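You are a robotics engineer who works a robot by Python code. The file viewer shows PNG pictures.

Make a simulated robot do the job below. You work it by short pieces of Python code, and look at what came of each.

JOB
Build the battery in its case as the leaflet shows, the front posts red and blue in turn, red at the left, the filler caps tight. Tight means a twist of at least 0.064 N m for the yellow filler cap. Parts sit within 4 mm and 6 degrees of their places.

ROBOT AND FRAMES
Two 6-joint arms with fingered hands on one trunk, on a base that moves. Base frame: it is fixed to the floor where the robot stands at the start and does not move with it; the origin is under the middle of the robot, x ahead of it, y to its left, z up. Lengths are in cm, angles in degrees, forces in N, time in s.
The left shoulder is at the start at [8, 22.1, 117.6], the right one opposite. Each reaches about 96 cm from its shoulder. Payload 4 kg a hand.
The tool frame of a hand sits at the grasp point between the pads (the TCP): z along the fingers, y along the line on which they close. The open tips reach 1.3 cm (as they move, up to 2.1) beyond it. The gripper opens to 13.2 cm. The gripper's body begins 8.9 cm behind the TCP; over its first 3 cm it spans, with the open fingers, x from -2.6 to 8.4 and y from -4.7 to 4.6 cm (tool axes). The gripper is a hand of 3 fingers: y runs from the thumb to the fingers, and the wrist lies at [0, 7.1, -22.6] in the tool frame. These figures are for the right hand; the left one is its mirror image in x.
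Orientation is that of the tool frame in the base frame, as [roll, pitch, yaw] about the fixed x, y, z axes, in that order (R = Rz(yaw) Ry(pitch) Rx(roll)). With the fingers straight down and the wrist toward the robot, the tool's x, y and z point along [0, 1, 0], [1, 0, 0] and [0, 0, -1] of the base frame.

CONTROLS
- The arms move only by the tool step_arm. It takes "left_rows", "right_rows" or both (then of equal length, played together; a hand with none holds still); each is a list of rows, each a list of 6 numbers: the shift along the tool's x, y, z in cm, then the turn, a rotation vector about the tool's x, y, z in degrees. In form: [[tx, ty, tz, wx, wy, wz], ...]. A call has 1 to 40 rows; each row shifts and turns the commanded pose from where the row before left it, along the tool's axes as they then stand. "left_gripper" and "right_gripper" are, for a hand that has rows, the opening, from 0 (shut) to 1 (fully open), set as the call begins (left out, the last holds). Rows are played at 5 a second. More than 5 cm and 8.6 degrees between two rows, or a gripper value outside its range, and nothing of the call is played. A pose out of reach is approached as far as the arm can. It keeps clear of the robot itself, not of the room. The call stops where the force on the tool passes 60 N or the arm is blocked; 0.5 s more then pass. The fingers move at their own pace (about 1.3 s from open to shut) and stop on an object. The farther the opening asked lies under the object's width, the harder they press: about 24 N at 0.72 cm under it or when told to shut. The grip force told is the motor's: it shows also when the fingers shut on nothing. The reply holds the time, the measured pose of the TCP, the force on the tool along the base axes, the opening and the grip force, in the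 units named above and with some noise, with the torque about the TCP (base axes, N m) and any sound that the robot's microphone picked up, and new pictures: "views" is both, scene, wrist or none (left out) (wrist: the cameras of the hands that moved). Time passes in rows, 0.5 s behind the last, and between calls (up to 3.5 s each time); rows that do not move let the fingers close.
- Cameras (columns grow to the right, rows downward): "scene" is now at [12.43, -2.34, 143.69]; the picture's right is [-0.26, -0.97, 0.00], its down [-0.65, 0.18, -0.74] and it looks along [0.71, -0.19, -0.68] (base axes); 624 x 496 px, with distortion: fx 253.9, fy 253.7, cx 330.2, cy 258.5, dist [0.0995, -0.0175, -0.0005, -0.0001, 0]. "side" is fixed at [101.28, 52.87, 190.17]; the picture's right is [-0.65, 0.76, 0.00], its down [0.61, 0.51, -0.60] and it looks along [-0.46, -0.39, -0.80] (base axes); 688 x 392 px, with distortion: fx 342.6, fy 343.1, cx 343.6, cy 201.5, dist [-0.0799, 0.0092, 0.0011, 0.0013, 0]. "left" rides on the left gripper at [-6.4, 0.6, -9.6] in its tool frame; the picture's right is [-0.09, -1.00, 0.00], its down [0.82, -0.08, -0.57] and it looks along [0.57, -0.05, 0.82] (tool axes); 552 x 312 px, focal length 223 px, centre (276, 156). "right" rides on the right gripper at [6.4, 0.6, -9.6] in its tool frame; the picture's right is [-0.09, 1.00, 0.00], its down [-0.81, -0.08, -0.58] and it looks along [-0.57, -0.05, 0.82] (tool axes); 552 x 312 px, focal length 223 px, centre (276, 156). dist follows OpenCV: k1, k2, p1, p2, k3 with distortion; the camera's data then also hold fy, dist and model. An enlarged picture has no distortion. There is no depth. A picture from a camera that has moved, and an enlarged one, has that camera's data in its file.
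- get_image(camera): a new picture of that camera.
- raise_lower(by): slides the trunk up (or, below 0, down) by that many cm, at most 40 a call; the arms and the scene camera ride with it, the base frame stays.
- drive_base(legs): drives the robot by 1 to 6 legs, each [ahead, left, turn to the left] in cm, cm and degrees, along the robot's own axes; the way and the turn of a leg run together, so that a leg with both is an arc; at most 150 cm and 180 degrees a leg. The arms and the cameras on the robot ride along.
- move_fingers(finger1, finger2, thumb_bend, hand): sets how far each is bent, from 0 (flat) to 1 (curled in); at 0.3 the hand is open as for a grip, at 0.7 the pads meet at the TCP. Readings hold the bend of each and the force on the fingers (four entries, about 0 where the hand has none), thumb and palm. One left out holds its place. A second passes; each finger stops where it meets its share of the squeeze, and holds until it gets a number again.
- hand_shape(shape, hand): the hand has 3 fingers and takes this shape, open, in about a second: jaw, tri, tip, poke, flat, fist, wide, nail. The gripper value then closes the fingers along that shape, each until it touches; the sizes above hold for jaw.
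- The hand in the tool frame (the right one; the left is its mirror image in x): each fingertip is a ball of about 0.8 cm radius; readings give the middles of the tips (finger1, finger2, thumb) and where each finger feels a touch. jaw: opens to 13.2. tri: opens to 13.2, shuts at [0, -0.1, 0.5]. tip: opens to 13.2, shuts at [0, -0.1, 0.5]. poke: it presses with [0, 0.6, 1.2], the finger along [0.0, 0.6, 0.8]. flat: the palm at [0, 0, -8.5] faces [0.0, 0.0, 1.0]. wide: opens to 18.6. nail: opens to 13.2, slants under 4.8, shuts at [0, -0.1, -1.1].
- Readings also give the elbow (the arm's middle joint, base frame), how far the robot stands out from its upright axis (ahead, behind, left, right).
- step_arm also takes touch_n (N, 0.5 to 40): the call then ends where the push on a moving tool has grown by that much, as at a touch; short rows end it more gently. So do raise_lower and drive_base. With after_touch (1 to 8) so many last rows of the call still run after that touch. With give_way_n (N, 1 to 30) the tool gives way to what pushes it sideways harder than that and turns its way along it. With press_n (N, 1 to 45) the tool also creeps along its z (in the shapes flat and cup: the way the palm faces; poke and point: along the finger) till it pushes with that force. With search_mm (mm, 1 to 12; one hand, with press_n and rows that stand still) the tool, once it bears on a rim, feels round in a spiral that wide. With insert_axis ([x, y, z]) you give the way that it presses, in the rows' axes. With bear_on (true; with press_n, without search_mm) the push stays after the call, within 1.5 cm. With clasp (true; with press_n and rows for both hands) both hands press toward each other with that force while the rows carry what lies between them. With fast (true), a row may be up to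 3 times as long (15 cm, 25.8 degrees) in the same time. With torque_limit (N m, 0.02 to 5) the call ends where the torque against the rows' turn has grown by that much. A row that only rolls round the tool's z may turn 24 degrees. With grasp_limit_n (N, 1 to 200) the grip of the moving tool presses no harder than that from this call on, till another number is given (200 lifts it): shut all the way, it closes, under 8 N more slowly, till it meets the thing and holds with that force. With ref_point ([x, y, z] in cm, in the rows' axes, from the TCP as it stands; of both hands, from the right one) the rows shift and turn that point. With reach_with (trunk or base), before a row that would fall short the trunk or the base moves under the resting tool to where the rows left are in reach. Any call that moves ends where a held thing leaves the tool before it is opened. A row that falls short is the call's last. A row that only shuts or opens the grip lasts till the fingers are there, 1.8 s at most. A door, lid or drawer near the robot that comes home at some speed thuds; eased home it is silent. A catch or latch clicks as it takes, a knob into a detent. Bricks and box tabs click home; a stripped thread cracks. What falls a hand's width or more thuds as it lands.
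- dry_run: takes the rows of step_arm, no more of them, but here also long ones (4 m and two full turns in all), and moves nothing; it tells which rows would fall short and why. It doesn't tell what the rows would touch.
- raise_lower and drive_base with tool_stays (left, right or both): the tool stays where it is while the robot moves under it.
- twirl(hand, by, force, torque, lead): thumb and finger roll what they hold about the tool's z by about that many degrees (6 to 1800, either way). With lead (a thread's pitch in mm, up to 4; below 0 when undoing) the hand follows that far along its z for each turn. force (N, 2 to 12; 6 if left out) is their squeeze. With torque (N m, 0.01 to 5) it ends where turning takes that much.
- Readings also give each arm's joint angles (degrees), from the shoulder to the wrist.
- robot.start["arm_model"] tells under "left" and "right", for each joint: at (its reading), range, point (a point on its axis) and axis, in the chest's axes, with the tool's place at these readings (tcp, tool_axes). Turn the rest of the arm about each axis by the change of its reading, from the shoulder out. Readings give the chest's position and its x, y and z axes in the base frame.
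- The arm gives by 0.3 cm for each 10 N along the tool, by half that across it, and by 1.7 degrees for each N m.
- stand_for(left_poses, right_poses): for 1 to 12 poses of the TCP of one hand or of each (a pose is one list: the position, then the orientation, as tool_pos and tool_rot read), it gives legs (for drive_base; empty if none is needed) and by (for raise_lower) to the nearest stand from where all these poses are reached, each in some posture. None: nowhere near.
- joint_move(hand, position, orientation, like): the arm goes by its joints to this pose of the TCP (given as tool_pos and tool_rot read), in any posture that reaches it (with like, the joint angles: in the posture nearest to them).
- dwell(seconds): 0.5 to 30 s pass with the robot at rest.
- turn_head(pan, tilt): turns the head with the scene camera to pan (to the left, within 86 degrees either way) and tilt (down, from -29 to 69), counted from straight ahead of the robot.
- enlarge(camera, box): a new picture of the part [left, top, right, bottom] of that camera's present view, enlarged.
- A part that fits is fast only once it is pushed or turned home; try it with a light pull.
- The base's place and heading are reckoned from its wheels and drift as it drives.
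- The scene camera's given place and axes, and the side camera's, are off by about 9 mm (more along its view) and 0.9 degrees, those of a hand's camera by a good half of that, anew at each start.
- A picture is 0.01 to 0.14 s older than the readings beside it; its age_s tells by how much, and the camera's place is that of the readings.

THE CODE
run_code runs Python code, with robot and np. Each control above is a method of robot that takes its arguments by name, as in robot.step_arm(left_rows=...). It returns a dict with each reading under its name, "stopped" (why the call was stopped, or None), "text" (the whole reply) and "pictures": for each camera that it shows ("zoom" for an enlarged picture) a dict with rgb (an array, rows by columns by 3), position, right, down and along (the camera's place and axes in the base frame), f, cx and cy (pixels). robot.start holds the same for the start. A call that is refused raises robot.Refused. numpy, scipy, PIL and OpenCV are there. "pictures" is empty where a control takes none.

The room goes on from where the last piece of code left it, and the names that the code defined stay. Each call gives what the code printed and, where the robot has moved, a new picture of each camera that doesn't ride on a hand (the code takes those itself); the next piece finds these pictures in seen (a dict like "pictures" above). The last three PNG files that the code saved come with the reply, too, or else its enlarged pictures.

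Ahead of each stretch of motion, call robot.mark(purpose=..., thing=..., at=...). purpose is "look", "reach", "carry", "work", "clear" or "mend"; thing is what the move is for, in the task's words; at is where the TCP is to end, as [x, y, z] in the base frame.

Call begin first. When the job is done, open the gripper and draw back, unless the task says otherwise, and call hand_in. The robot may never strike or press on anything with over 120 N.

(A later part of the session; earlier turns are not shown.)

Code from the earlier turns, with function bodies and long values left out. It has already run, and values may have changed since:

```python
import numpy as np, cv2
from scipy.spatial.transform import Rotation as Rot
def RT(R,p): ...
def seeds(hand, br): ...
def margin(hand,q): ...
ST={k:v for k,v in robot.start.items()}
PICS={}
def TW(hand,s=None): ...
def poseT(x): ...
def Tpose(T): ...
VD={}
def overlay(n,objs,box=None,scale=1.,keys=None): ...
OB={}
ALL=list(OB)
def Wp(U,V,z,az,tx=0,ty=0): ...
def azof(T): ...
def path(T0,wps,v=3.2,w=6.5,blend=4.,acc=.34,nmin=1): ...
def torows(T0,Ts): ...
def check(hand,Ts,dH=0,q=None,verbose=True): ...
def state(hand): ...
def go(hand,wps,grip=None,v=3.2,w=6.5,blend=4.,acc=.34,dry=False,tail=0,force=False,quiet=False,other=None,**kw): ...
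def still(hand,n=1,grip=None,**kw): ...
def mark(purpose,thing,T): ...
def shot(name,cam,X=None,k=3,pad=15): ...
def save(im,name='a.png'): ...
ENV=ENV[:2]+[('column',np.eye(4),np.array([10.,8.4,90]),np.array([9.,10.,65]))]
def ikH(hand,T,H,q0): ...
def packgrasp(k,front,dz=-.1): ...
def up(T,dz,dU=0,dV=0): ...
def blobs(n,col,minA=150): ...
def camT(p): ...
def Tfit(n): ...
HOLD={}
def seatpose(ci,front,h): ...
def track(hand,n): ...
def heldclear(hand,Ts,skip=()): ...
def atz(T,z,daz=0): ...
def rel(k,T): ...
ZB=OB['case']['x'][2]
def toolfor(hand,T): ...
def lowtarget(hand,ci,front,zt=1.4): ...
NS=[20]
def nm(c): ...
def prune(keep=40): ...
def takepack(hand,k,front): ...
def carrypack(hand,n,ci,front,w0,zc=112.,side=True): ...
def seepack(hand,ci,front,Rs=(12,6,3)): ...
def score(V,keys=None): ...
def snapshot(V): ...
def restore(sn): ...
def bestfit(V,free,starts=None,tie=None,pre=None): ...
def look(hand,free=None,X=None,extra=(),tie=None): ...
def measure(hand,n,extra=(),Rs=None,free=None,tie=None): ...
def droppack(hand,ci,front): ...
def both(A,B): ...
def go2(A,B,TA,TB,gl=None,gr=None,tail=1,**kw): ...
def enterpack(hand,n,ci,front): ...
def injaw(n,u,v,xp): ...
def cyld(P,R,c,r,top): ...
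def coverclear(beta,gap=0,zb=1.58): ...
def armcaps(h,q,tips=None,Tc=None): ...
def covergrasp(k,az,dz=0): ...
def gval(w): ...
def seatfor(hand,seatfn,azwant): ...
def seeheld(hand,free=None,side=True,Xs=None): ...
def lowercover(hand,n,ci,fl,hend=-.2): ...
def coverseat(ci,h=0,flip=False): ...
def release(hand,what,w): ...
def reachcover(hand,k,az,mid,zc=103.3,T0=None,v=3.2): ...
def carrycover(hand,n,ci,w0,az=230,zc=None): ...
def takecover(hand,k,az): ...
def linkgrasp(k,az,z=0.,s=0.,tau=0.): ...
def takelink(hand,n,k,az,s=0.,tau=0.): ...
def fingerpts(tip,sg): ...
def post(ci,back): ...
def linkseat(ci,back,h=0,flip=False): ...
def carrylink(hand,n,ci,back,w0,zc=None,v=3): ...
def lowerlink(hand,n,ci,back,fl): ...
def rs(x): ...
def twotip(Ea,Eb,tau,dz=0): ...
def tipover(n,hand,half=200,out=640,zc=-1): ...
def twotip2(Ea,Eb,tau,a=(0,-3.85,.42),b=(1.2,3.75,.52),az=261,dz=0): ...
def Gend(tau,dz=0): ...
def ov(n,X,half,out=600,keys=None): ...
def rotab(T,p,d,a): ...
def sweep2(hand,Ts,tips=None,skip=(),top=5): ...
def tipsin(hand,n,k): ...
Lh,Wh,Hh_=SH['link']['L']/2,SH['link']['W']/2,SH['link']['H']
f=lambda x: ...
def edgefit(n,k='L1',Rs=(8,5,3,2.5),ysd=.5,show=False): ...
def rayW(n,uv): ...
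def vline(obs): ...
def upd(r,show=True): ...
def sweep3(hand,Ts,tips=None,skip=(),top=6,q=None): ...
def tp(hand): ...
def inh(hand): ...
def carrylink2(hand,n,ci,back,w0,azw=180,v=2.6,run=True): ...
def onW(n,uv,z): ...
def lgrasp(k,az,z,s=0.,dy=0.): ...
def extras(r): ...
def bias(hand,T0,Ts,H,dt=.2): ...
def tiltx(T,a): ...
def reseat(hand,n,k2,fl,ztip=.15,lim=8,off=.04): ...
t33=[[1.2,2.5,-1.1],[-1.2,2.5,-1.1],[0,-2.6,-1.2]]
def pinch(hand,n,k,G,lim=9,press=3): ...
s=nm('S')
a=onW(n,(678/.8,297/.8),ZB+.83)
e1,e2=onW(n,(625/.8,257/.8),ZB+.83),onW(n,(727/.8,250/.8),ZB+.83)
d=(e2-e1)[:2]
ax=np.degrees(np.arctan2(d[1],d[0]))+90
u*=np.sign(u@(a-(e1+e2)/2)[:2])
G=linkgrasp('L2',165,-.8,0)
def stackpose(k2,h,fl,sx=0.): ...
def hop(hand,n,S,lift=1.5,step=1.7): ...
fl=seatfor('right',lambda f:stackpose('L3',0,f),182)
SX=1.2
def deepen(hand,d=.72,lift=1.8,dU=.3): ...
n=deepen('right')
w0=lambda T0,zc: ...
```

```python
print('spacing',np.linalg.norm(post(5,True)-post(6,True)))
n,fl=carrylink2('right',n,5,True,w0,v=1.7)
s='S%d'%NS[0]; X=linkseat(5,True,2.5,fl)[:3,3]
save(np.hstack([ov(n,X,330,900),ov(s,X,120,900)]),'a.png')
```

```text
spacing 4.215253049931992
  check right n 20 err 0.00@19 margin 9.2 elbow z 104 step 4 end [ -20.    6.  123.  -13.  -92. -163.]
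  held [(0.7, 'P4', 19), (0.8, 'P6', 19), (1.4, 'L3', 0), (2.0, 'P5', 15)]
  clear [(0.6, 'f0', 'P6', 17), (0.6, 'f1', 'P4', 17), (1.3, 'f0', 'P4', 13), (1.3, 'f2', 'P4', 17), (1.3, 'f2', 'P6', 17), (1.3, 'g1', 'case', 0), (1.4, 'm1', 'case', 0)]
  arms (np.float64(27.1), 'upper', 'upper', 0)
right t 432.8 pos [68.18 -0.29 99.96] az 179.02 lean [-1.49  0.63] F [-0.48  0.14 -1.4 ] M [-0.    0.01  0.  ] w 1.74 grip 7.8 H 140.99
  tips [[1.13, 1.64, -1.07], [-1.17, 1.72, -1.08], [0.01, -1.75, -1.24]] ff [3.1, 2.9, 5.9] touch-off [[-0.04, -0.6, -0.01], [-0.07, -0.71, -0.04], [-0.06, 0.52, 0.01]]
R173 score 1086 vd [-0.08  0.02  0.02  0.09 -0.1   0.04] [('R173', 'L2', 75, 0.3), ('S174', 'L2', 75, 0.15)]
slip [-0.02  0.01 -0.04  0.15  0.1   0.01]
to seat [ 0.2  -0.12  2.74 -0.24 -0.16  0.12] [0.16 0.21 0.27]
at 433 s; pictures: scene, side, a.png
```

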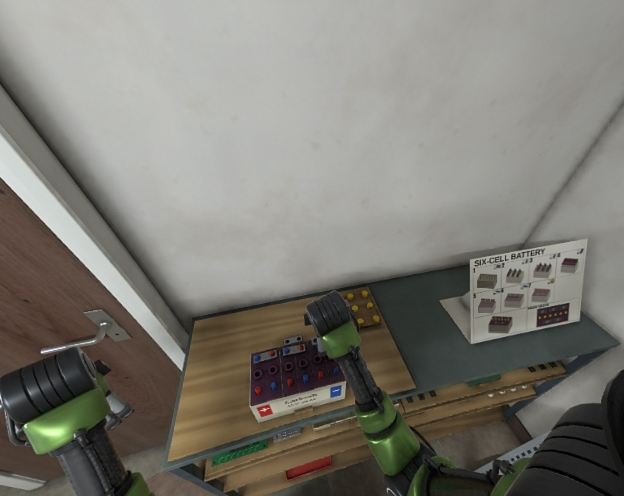

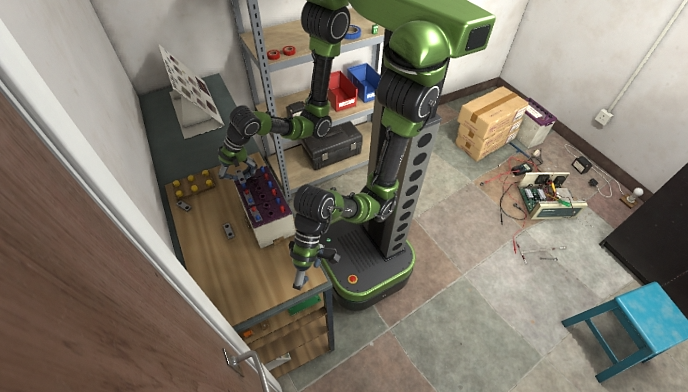

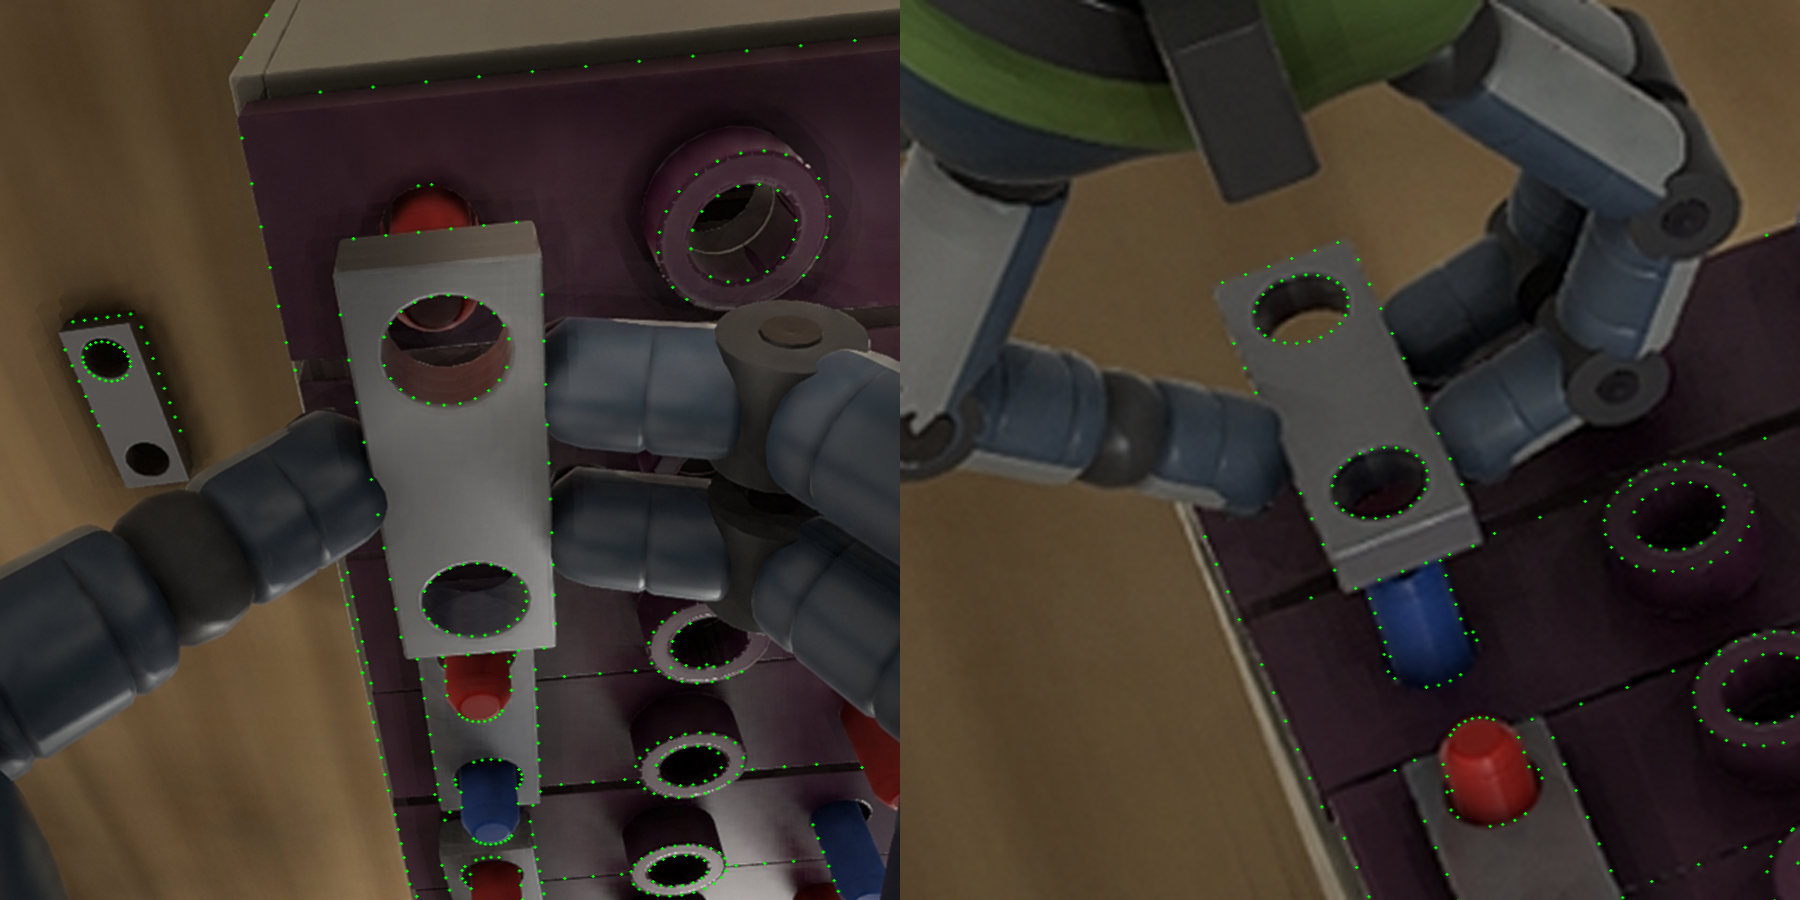

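```python
go('right',[toolfor('right',linkseat(5,True,2.4,fl))],T0=Tfit(n),v=.3,w=1.5,quiet=True,tail=1,touch_n=2.5)
n=seeheld('right',free={'P4':[0,1,5],'P6':[0,1,5]}); e=rel('L2',linkseat(5,True,0,fl)); print('to seat',e,np.linalg.norm(post(5,True)-post(6,True)))
if np.hypot(*e[:2])<.16:
    n=lowerlink('right',n,5,True,fl); tp('right')
s='S%d'%NS[0]; X=linkseat(5,True,1.5,fl)[:3,3]
save(np.hstack([ov(n,X,330,900),ov(s,X,120,900)]),'a.png')
```

```text
right t 434.2 pos [68.53 -0.   99.58] az 179.12 lean [-0.98  1.12] F [-0.14 -0.48 -0.8 ] M [-0.    0.01  0.  ] w 1.74 grip 7.9 H 140.99
R175 score 1059 vd [ 0.14  0.09  0.08  0.09 -0.    0.01] [('R175', 'L2', 75, 0.33), ('R175', 'P6', 20, 0.82), ('S176', 'L2', 75, 0.14), ('S176', 'P4', 29, 0.22), ('S176', 'P6', 20, 0.16)]
slip [-0.   -0.   -0.    0.    0.02  0.01]
to seat [0.11 0.06 2.39 0.33 0.22 0.11] 3.953661248179381
STOPPED: stopped in row 7 (right hand): the force on the tool changed by as much as was asked; the commanded pose now lies on the row's line, as far along as the tool got
right t 436.1 pos [68.4  -0.05 98.22] az 179.12 lean [-1.08  1.12] F [-0.14 -0.48  0.2 ] M [-0.03 -0.   -0.04] w 1.74 grip 7.8 H 140.98
R177 score 956 vd [ 0.11 -0.01  0.06 -0.05  0.05 -0.02] [('R177', 'L2', 44, 0.32), ('S178', 'L2', 41, 0.23)]
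slip [ 0.01  0.01 -0.   -0.61 -0.57  0.03]
to seat [ 0.05  0.    0.93 -0.37 -0.36  0.2 ] [3.8, 3.0, 0.0, 0.0, 6.3, 0.0] [[1.2, 1.26, -1.09], [-1.23, 0.97, -1.15], [-0.05, -1.2, -1.1]]
  tips [[1.13, 1.64, -1.07], [-1.19, 1.53, -1.11], [0.01, -1.75, -1.24]] ff [3.8, 3.0, 6.3] touch-off [[0.07, -0.38, -0.02], [-0.04, -0.56, -0.04], [-0.06, 0.55, 0.14]]
at 436 s; pictures: scene, side, a.png
```

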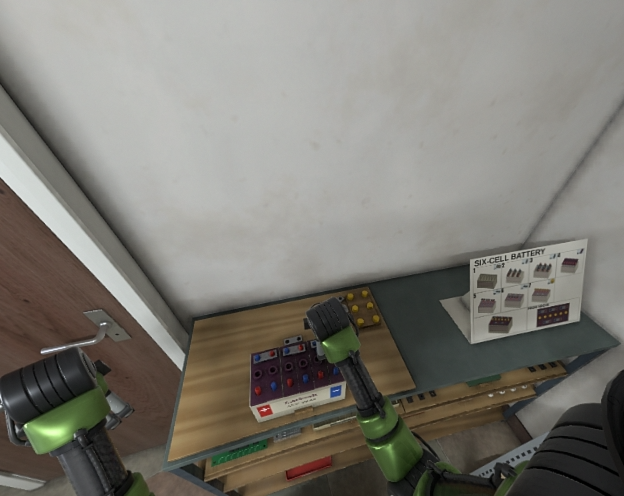

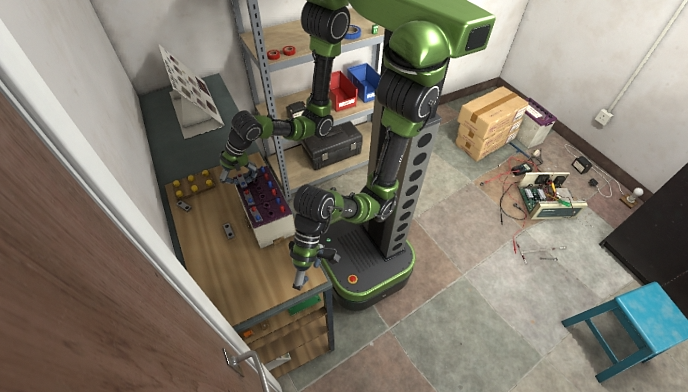

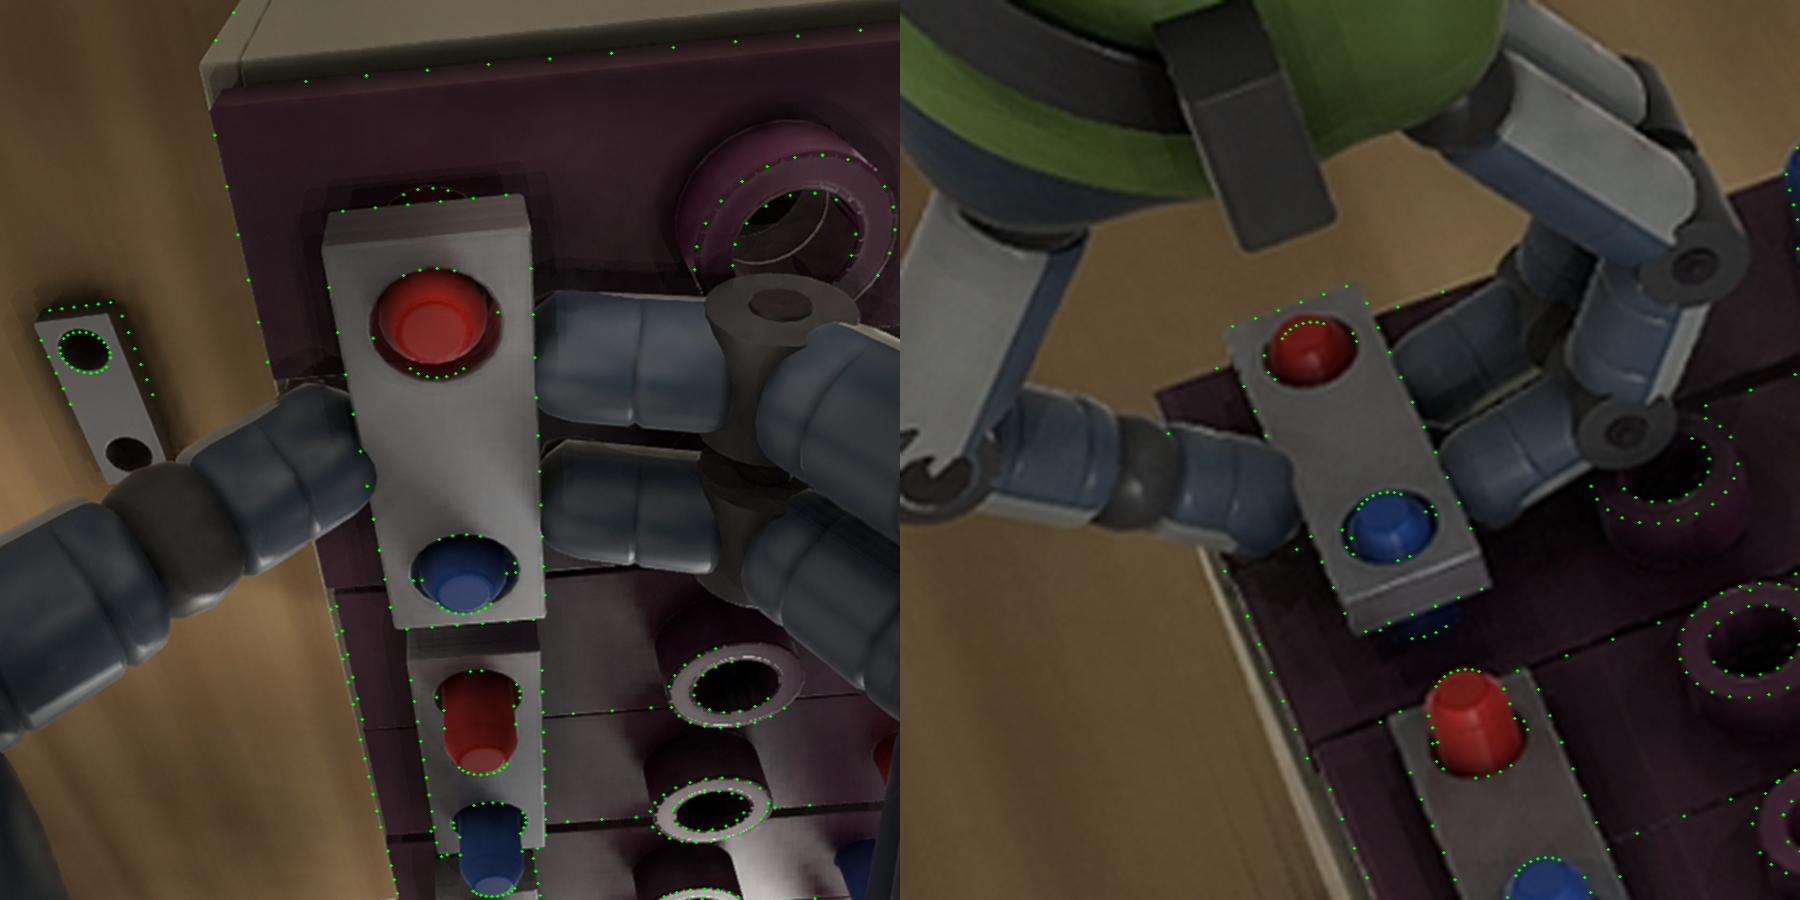

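```python
release('right','link',3.0); OB['L2']['x']=Tpose(linkseat(5,True,0,fl))
n=look('right',{'L2':[0,1,2,3,4,5]}); print('to seat',rel('L2',linkseat(5,True,0,fl)))
Xt=np.array([[75,-30,85],[75,-5,85],[100,-5,85],[100,-30,88.]]); s=nm('S'); shot(s,'side',Xt,6,4); c=nm('C'); shot(c,'scene',Xt,6,4)
bestfit({s:ALL,c:ALL},{'L4':[0,1,5]}); print(OB['L4']['x'])
save(ov(n,X,330,900),'a.png'); save(overlay(s,ALL,scale=1.5),'b.png'); save(overlay(c,ALL,scale=1.5),'c.png')
```

```text
right t 437.4 pos [68.47  0.08 98.19] az 179.02 lean [-1.18  1.12] F [0.97 0.27 0.6 ] M [-0.01  0.07  0.02] w 2.94 grip 0.1 H 140.99
R179 score 328 vd [-0.03  0.01  0.03  0.06 -0.04 -0.06] [('R179', 'L2', 40, 0.23)]
to seat [ 0.07 -0.01  0.11  0.55 -0.15  1.06]
S180 score 816 vd [-0.05  0.    0.   -0.    0.01 -0.01] [('S180', 'L4', 76, 0.07), ('C181', 'L4', 6, 0.33)]
[ 91.48 -11.25  85.26   0.     0.   -59.51]
at 437 s; pictures: scene, side, a.png, b.png, c.png
```

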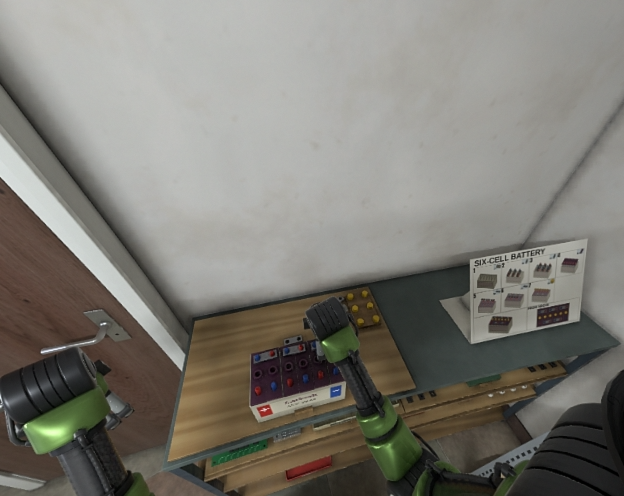

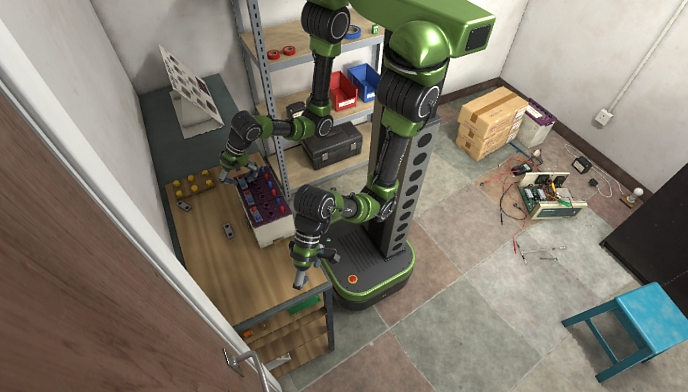

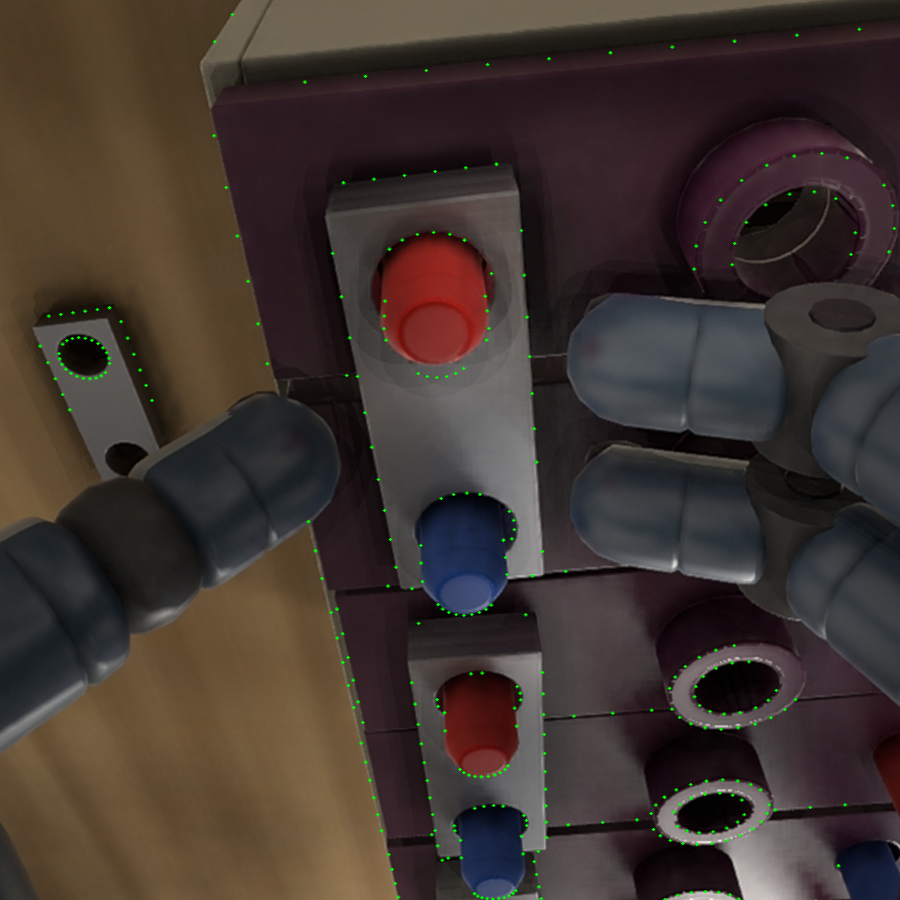

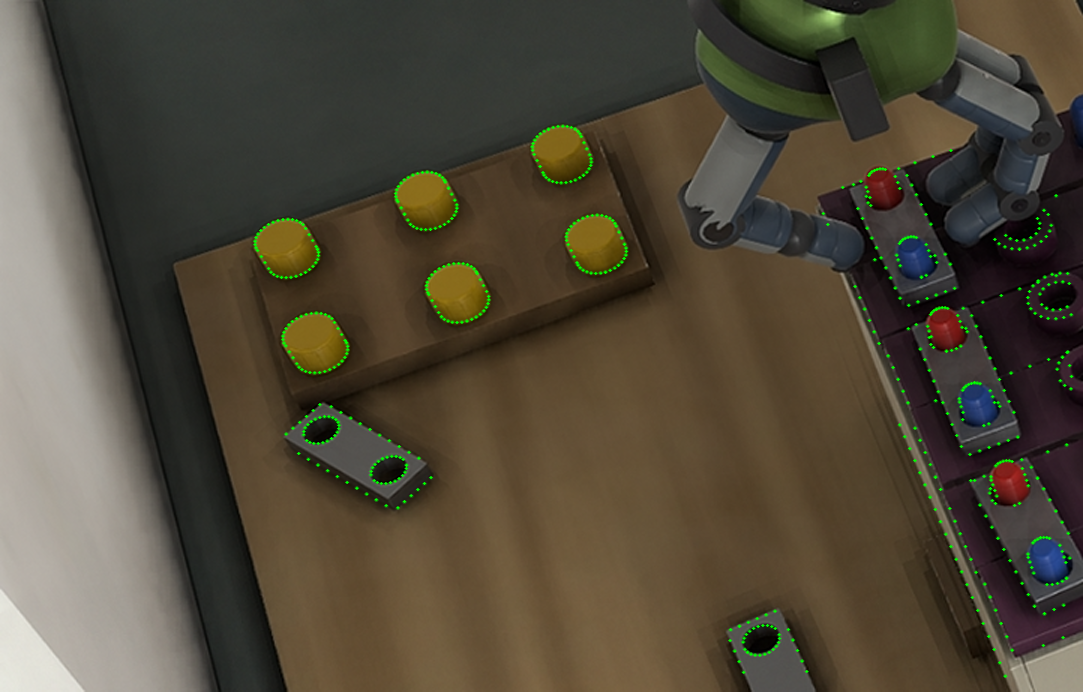

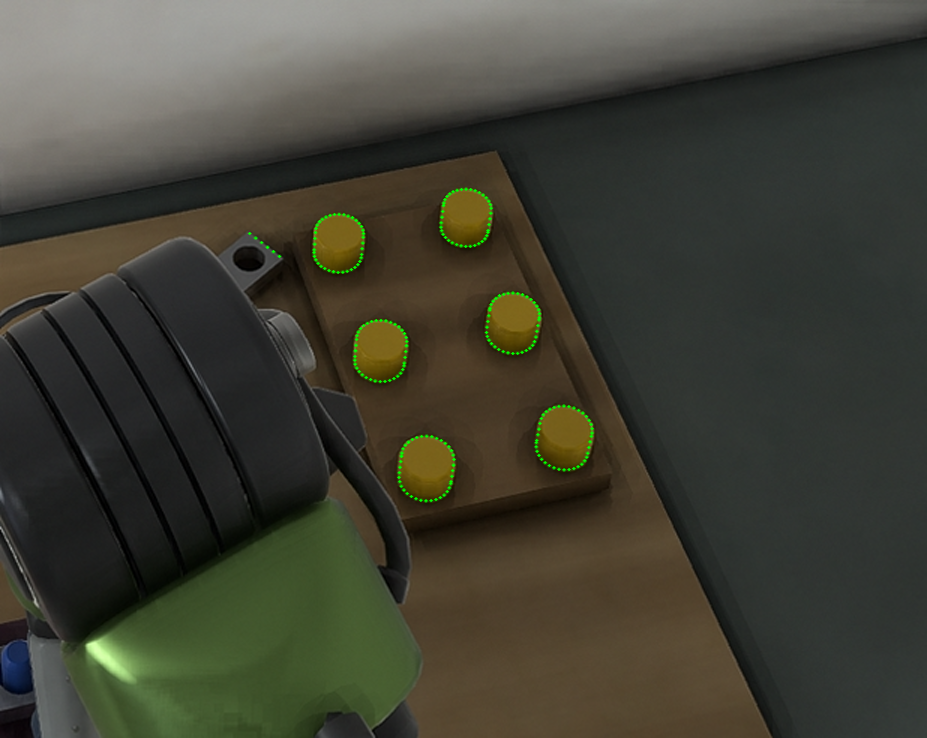

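```python
for uv in ((648,268),(292,388),(600,135)): print('tray',onW(s,np.array(uv)/1.5,86.38))
for uv in ((653,284),(297,404)): print('tray foot',onW(s,np.array(uv)/1.5,ZB))
for uv in ((607,474),(403,516)): print('tray c',onW(c,np.array(uv)/1.5,86.38))
for uv in ((47,5),(120,310),(213,680)): print('wall',onW(s,np.array(uv)/1.5,84.85))
for uv in ((20,210),(470,123),(900,42)): print('wall c',onW(c,np.array(uv)/1.5,84.85))
for uv in ((174,264),(285,685)): print('board',onW(s,np.array(uv)/1.5,ZB))
OB['P6']['x'][[0,1,5]]=[64.13,-2.16,-1.27]; OB['P4']['x'][[0,1,5]]=[64.18,2.04,178.98]
# thumb geometry from the hand picture: rays cut with the plane x=0 of the tool
def intool(n,uv,x=0.):
    o,d=rayW(n,uv); Ti=np.linalg.inv(Tfit(n)); o=(Ti@np.r_[o,1])[:3]; d=Ti[:3,:3]@d; return o+d*(x-o[0])/d[0]
for nm_,uv,x in (('thumb knuckle face',(320/.8,517/.8),1.15),('finger dip face',(835/.8,321/.8),2.1),('finger pip face',(1025/.8,403/.8),2.25)): print(nm_,intool('R167',uv,x))
print(PICS['R167']['st']['right_fingertips'],fingerpts(PICS['R167']['st']['right_fingertips'][2],-1)[0][[0,6,-1]],fingerpts(PICS['R167']['st']['right_fingertips'][0],1)[0][[0,6,-1]])
```

```text
tray [ 77.92 -15.06  86.38]
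tray [ 93.04 -15.51  86.38]
tray [ 77.7  -23.89  86.38]
tray foot [ 78.   -15.14  85.25]
tray foot [ 93.23 -15.62  85.25]
tray c [ 77.83 -24.15  86.38]
tray c [ 78.04 -15.39  86.38]
wall [ 98.73 -46.11  84.85]
wall [ 99.05 -24.98  84.85]
wall [99.21 -3.27 84.85]
wall c [98.73 -3.83 84.85]
wall c [ 98.62 -25.93  84.85]
wall c [ 98.37 -48.55  84.85]
board [ 96.38 -26.18  85.25]
board [96.64 -1.34 85.25]
thumb knuckle face [ 1.15 -5.38 -5.05]
finger dip face [ 2.1   3.21 -2.02]
finger pip face [ 2.25  5.   -4.86]
[[1.17, 0.99, -1.13], [-1.21, 1.09, -1.13], [0.05, -1.17, -1.2]] [[ 0.05 -1.17 -1.2 ]
 [ 0.05 -3.51 -2.09]
 [ 0.05 -5.48 -4.86]] [[ 1.17  0.99 -1.13]
 [ 1.17  3.35 -1.96]
 [ 1.17  5.38 -4.69]]
at 437 s; pictures: none, as the robot has not moved
```

```python
ENV.append(('tray',np.eye(4),np.array([85.5,-19.6,85.8]),np.array([7.65,4.45,.58])))
ENV[1]=('wall',np.eye(4),np.array([108.8,-100.,100.]),np.array([10.,100.,100.])); ENV.append(('wall',np.eye(4),np.array([109.2,100.,100.]),np.array([10.,100.,100.])))
print(intool('R153',(243/.8,545/.8),1.15),PICS['R153']['st']['right_fingertips'][2],fingerpts(PICS['R153']['st']['right_fingertips'][2],-1)[0][-1])
def ballgap(T,tips,k):
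    M=np.linalg.inv(poseT(OB[k]['x']))@T; P=np.array([(M@np.r_[t,1])[:2] for t in tips]); return np.linalg.norm(np.maximum(np.abs(P)-[Lh,Wh],0),axis=1)-[.8,.8,.88],P
res_=[]
for az in (170,173,176):
  for op in (3.0,3.3,3.6):
    tips=[[1.2,op/2+.84,-1.1],[-1.2,op/2+.84,-1.1],[0,-op/2-.92,-1.2]]
    for U in np.arange(89,92,.1):
      for V in np.arange(-11.5,-8,.1):
        T=Wp(U,V,84.8,az); g,P=ballgap(T,tips,'L4'); kn=(T@[0,tips[2][1]-4.0,-5,1])[0]+1.25
        if np.sign(P[0,1])!=np.sign(P[2,1]) and abs(P[0,0])<2.5 and abs(P[2,0])<2.5 and g.min()>.22: res_.append((round(kn,2),az,op,round(U,1),round(V,1),g.round(2),P.round(1).tolist()))
res_.sort(key=lambda a:a[0])
for r_ in res_[:6]: print(r_)
for az in (173,176,178):
    q,e=ikH('right',Wp(90,-9.5,84.8,az),141,seeds('right','B+')); print(az,e,margin('right',q))
```

```text
[ 1.15 -6.33 -5.5 ] [0.04, -2.74, -1.21] [ 0.04 -6.25 -5.65]
(np.float64(98.25), 176, 3.0, np.float64(90.6), np.float64(-9.3), array([0.48, 0.55, 0.25]), [[-2.5, -2.4], [-4.4, -1.0], [-0.8, 2.2]])
(np.float64(98.35), 176, 3.0, np.float64(90.7), np.float64(-9.5), array([0.5 , 0.33, 0.24]), [[-2.2, -2.4], [-4.2, -1.0], [-0.5, 2.2]])
(np.float64(98.35), 176, 3.0, np.float64(90.7), np.float64(-9.4), array([0.45, 0.41, 0.29]), [[-2.3, -2.3], [-4.3, -1.0], [-0.6, 2.3]])
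(np.float64(98.35), 176, 3.0, np.float64(90.7), np.float64(-9.3), array([0.4 , 0.5 , 0.34]), [[-2.4, -2.3], [-4.4, -0.9], [-0.7, 2.3]])
(np.float64(98.4), 176, 3.3, np.float64(90.6), np.float64(-9.6), array([0.76, 0.39, 0.23]), [[-2.3, -2.7], [-4.3, -1.3], [-0.4, 2.2]])
(np.float64(98.4), 176, 3.3, np.float64(90.6), np.float64(-9.5), array([0.71, 0.47, 0.28]), [[-2.4, -2.6], [-4.4, -1.2], [-0.5, 2.2]])
173 0.0002598307012940744 7.2669061959972225
176 0.0004983654736492793 3.009205947118801
178 0.000924274043972581 0.1468090449390047
at 437 s; pictures: none, as the robot has not moved
```

```python
t30=[[1.2,2.34,-1.1],[-1.2,2.34,-1.1],[0,-2.42,-1.2]]
T0=TW('right'); Hv=Wp(90.2,-9.4,87.6,175.5)
w=[up(T0,4.2),Wp(84,-8,100,175),Hv]; kw=dict(v=3.,w=6,blend=[2,6],acc=.3)
Ts=go('right',w,dry=True,**kw); sweep3('right',Ts[1:],t30,top=8)
mark('reach','link',Hv); go('right',w,quiet=True,tail=1,**kw)
n=look('right',{'L4':[0,1,5]}); print(OB['L4']['x'],Tpose(Tfit(n)))
save(cv2.resize(overlay(n,ALL),None,fx=.8,fy=.8),'a.png')
```

```text
check right n 14 err 0.00@11 margin 2.6 elbow z 104 step 6 end [  -4.   30.   66.   -7.  -57. -169.]
  clear [(1.3, 'g2', 'wall', 12), (1.4, 'm2', 'wall', 12), (1.5, 'f0', 'P6', 0), (1.5, 'f1', 'P4', 0), (1.9, 'f2', 'L4', 12), (2.0, 'f0', 'C4', 0), (2.1, 'f1', 'C5', 0), (2.1, 'f1', 'L4', 12)]
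right t 440.8 pos [90.1  -9.61 87.59] az 175.20 lean [-0.22 -0.18] F [-0.82 -1.49 -0.5 ] M [ 0.01 -0.03  0.01] w 2.94 grip 0.1 H 141.01
R182 score 81 vd [-0.02 -0.05 -0.1   0.05  0.01 -0.05] [('R182', 'L4', 72, 0.17)]
[ 91.48 -11.36  85.26   0.     0.   -59.41] [ 90.07  -9.73  87.54 179.72  -0.3  -94.64]
at 441 s; pictures: scene, side, a.png
```

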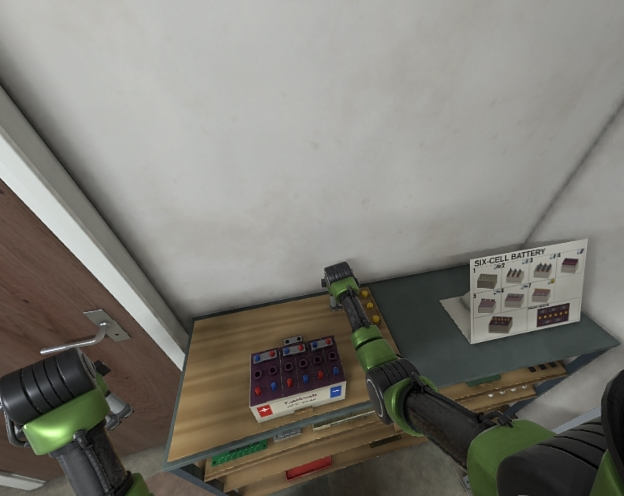

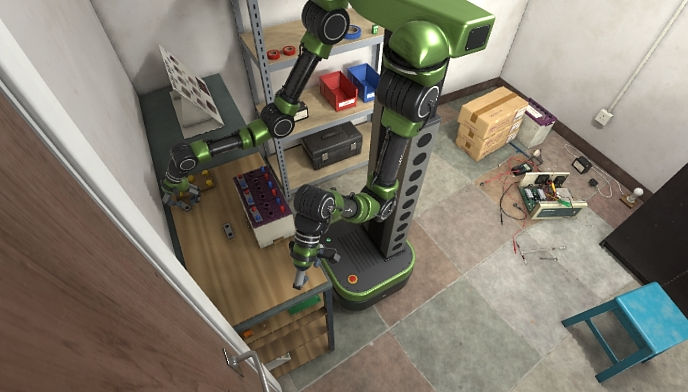

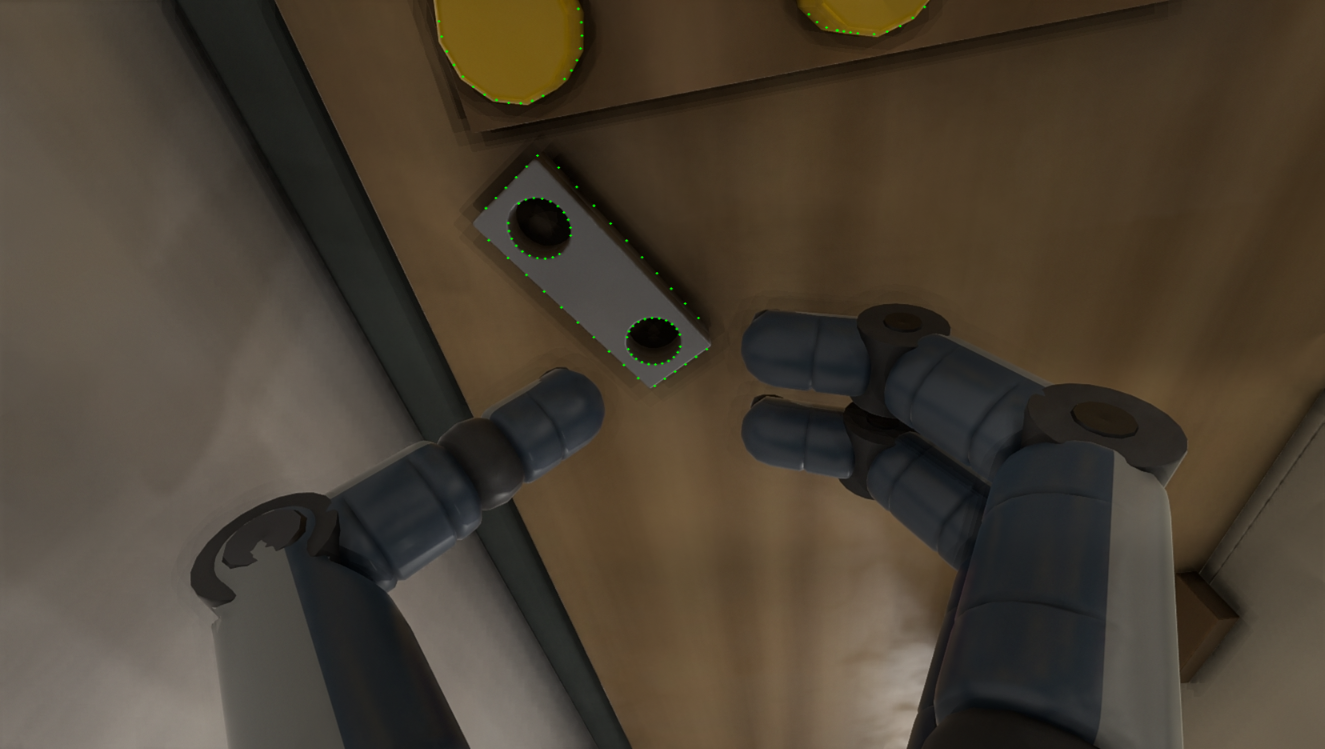

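```python
G=Wp(90.72,-9.52,ZB-.8,175.5); print(ballgap(G,t30,'L4'))
T0=Tfit(n); go('right',[up(G,2.2),G],T0=T0,v=.45,blend=.3,touch_n=2.5,quiet=True); tp('right')
n=look('right',{'L4':[0,1,5]}); print(Tpose(Tfit(n)),ballgap(Tfit(n),ST['right_fingertips'],'L4'))
assert ST['right_tool_pos'][2]<85.1
still('right',3,grip=0.,grasp_limit_n=5,press_n=2); tp('right')
n=look('right',{'L4':[0,1,5]}); HOLD['right']=('L4',np.linalg.inv(Tfit(n))@poseT(OB['L4']['x'])); print(OB['L4']['x'],Tpose(HOLD['right'][1]),tipsin('right',n,'L4'))
save(ov(n,OB['L4']['x'][:3]+[0,0,.5],400,900),'a.png')
```

```text
(array([0.43, 0.4 , 0.29]), array([[-2.33, -2.32],
       [-4.29, -0.94],
       [-0.58,  2.26]]))
STOPPED: stopped in row 10 (right hand): the force on the tool changed by as much as was asked; the commanded pose now lies on the row's line, as far along as the tool got
right t 443.4 pos [90.83 -9.33 84.79] az 175.30 lean [0.42 0.17] F [-0.78  0.35  0.5 ] M [0.03 0.01 0.01] w 2.98 grip 0.0 H 141.00
  tips [[1.12, 2.24, -1.12], [-1.22, 2.34, -1.01], [-0.02, -2.41, -1.13]] ff [0.0, 0.0, 0.7] touch-off [None, None, [0.27, 0.09, 1.01]]
R183 score 82 vd [-0.02 -0.04 -0.04  0.02 -0.01 -0.01] [('R183', 'L4', 75, 0.17)]
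[  90.78   -9.52   84.85 -179.71    0.12  -94.64] (array([0.27, 0.39, 0.32]), array([[-2.32, -2.16],
       [-4.29, -0.9 ],
       [-0.57,  2.29]]))
right t 445.6 pos [90.74 -9.29 84.84] az 175.30 lean [0.32 0.17] F [0.85 0.01 2.2 ] M [-0.03 -0.06  0.  ] w 1.65 grip 4.9 H 141.01
  tips [[1.2, 1.69, -1.12], [-1.15, 1.09, -1.12], [-0.06, -1.9, -1.2]] ff [2.2, 1.5, 5.4] touch-off [[-0.47, -0.57, 0.38], [0.53, -0.37, 0.25], [0.33, 0.38, 0.47]]
R184 score 77 vd [ 0.1  -0.1  -0.02  0.03  0.02  0.02] [('R184', 'L4', 73, 0.19)]
[ 91.53 -11.48  85.26   0.     0.   -61.51] [  1.97  -0.93  -0.45 179.69  -0.08 -33.19] [[-2.08 -1.77  0.66]
 [-3.72  0.01  0.66]
 [-1.17  1.92  0.76]]
at 446 s; pictures: scene, side, a.png
```

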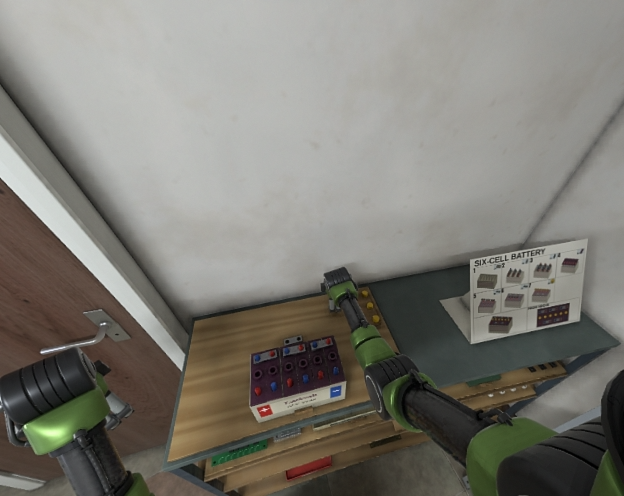

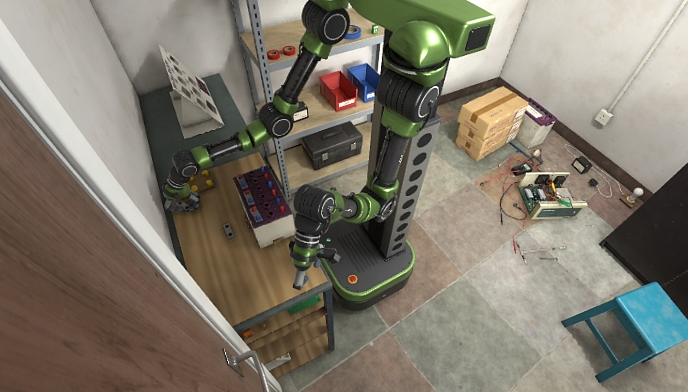

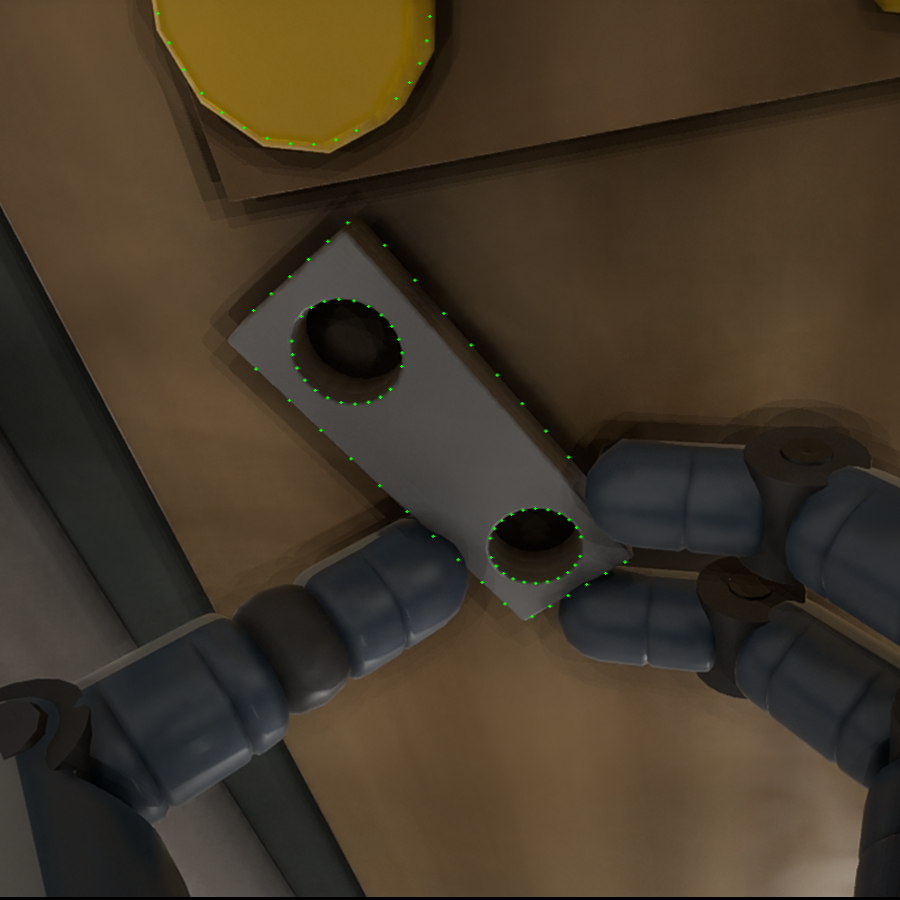

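```python
x=OB['L4']['x'].copy(); xe=np.array([80.2,-10.3,ZB,0,0,x[5]-39.5]); xm=(x+xe)/2; xm[1]=-10.0
T0=Tfit(n); w=[atz(toolfor('right',poseT(xx)),T0[2,3]) for xx in (xm,xe)]; w=[Wp(*T[:3,3],azof(T)) for T in w]
kw=dict(T0=T0,v=1.2,w=4.5,blend=[4],acc=.3)
Ts=go('right',w,dry=True,**kw); sweep3('right',Ts,skip=('L4',),top=12); print(len(Ts),[ (T@HOLD['right'][1]@[3.1,s_,0,1])[1].round(1) for T in Ts[:6] for s_ in (-1.1,1.1)])
mark('carry','link',w[-1]); go('right',w,quiet=True,press_n=2,**kw); tp('right')
n=nm('R'); shot(n,'right'); VD[n]=np.zeros(6); track('right',n); OB['L4']['x'][2:5]=[ZB,0,0]; bestfit({n:ALL},{'L4':[0,1,5]}); print(OB['L4']['x'])
save(cv2.resize(overlay(n,ALL),None,fx=.8,fy=.8),'a.png')
```

```text
check right n 12 err 0.00@3 margin 6.0 elbow z 107 step 6 end [ -11.   18.   79.  -33.  -75. -122.]
  clear [(-0.2, 'f0', 'table', 0), (-0.2, 'f1', 'table', 0), (-0.1, 'f2', 'table', 0), (0.4, 'm1', 'table', 0), (0.6, 'm0', 'table', 0), (0.8, 'm2', 'table', 0), (1.3, 'g2', 'wall', 0), (1.4, 'm2', 'wall', 0), (2.2, 'fore', 'P6', 11), (2.9, 'g2', 'K5', 11), (2.9, 'm2', 'K5', 11), (3.1, 'g1', 'table', 0)]
12 [np.float64(-14.7), np.float64(-13.6), np.float64(-14.5), np.float64(-13.6), np.float64(-14.2), np.float64(-13.4), np.float64(-13.9), np.float64(-13.3), np.float64(-13.7), np.float64(-13.2), np.float64(-13.5), np.float64(-13.2)]
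right t 448.7 pos [81.   -8.2  84.69] az 136.10 lean [0.21 0.07] F [1.96 0.75 1.6 ] M [-0.02 -0.03  0.03] w 1.59 grip 4.7 H 141.01
  tips [[1.2, 1.71, -1.05], [-1.14, 1.15, -1.0], [-0.06, -1.9, -1.2]] ff [2.7, 0.4, 4.8] touch-off [[-0.5, -0.72, 0.29], [0.62, -0.46, 0.06], [0.38, 0.56, 0.29]]
R185 score 73 vd [-0.09 -0.15 -0.12  0.09  0.05  0.06] [('R185', 'L4', 48, 0.39)]
[  80.17  -10.46   85.25    0.      0.   -101.23]
at 449 s; pictures: scene, side, a.png
```

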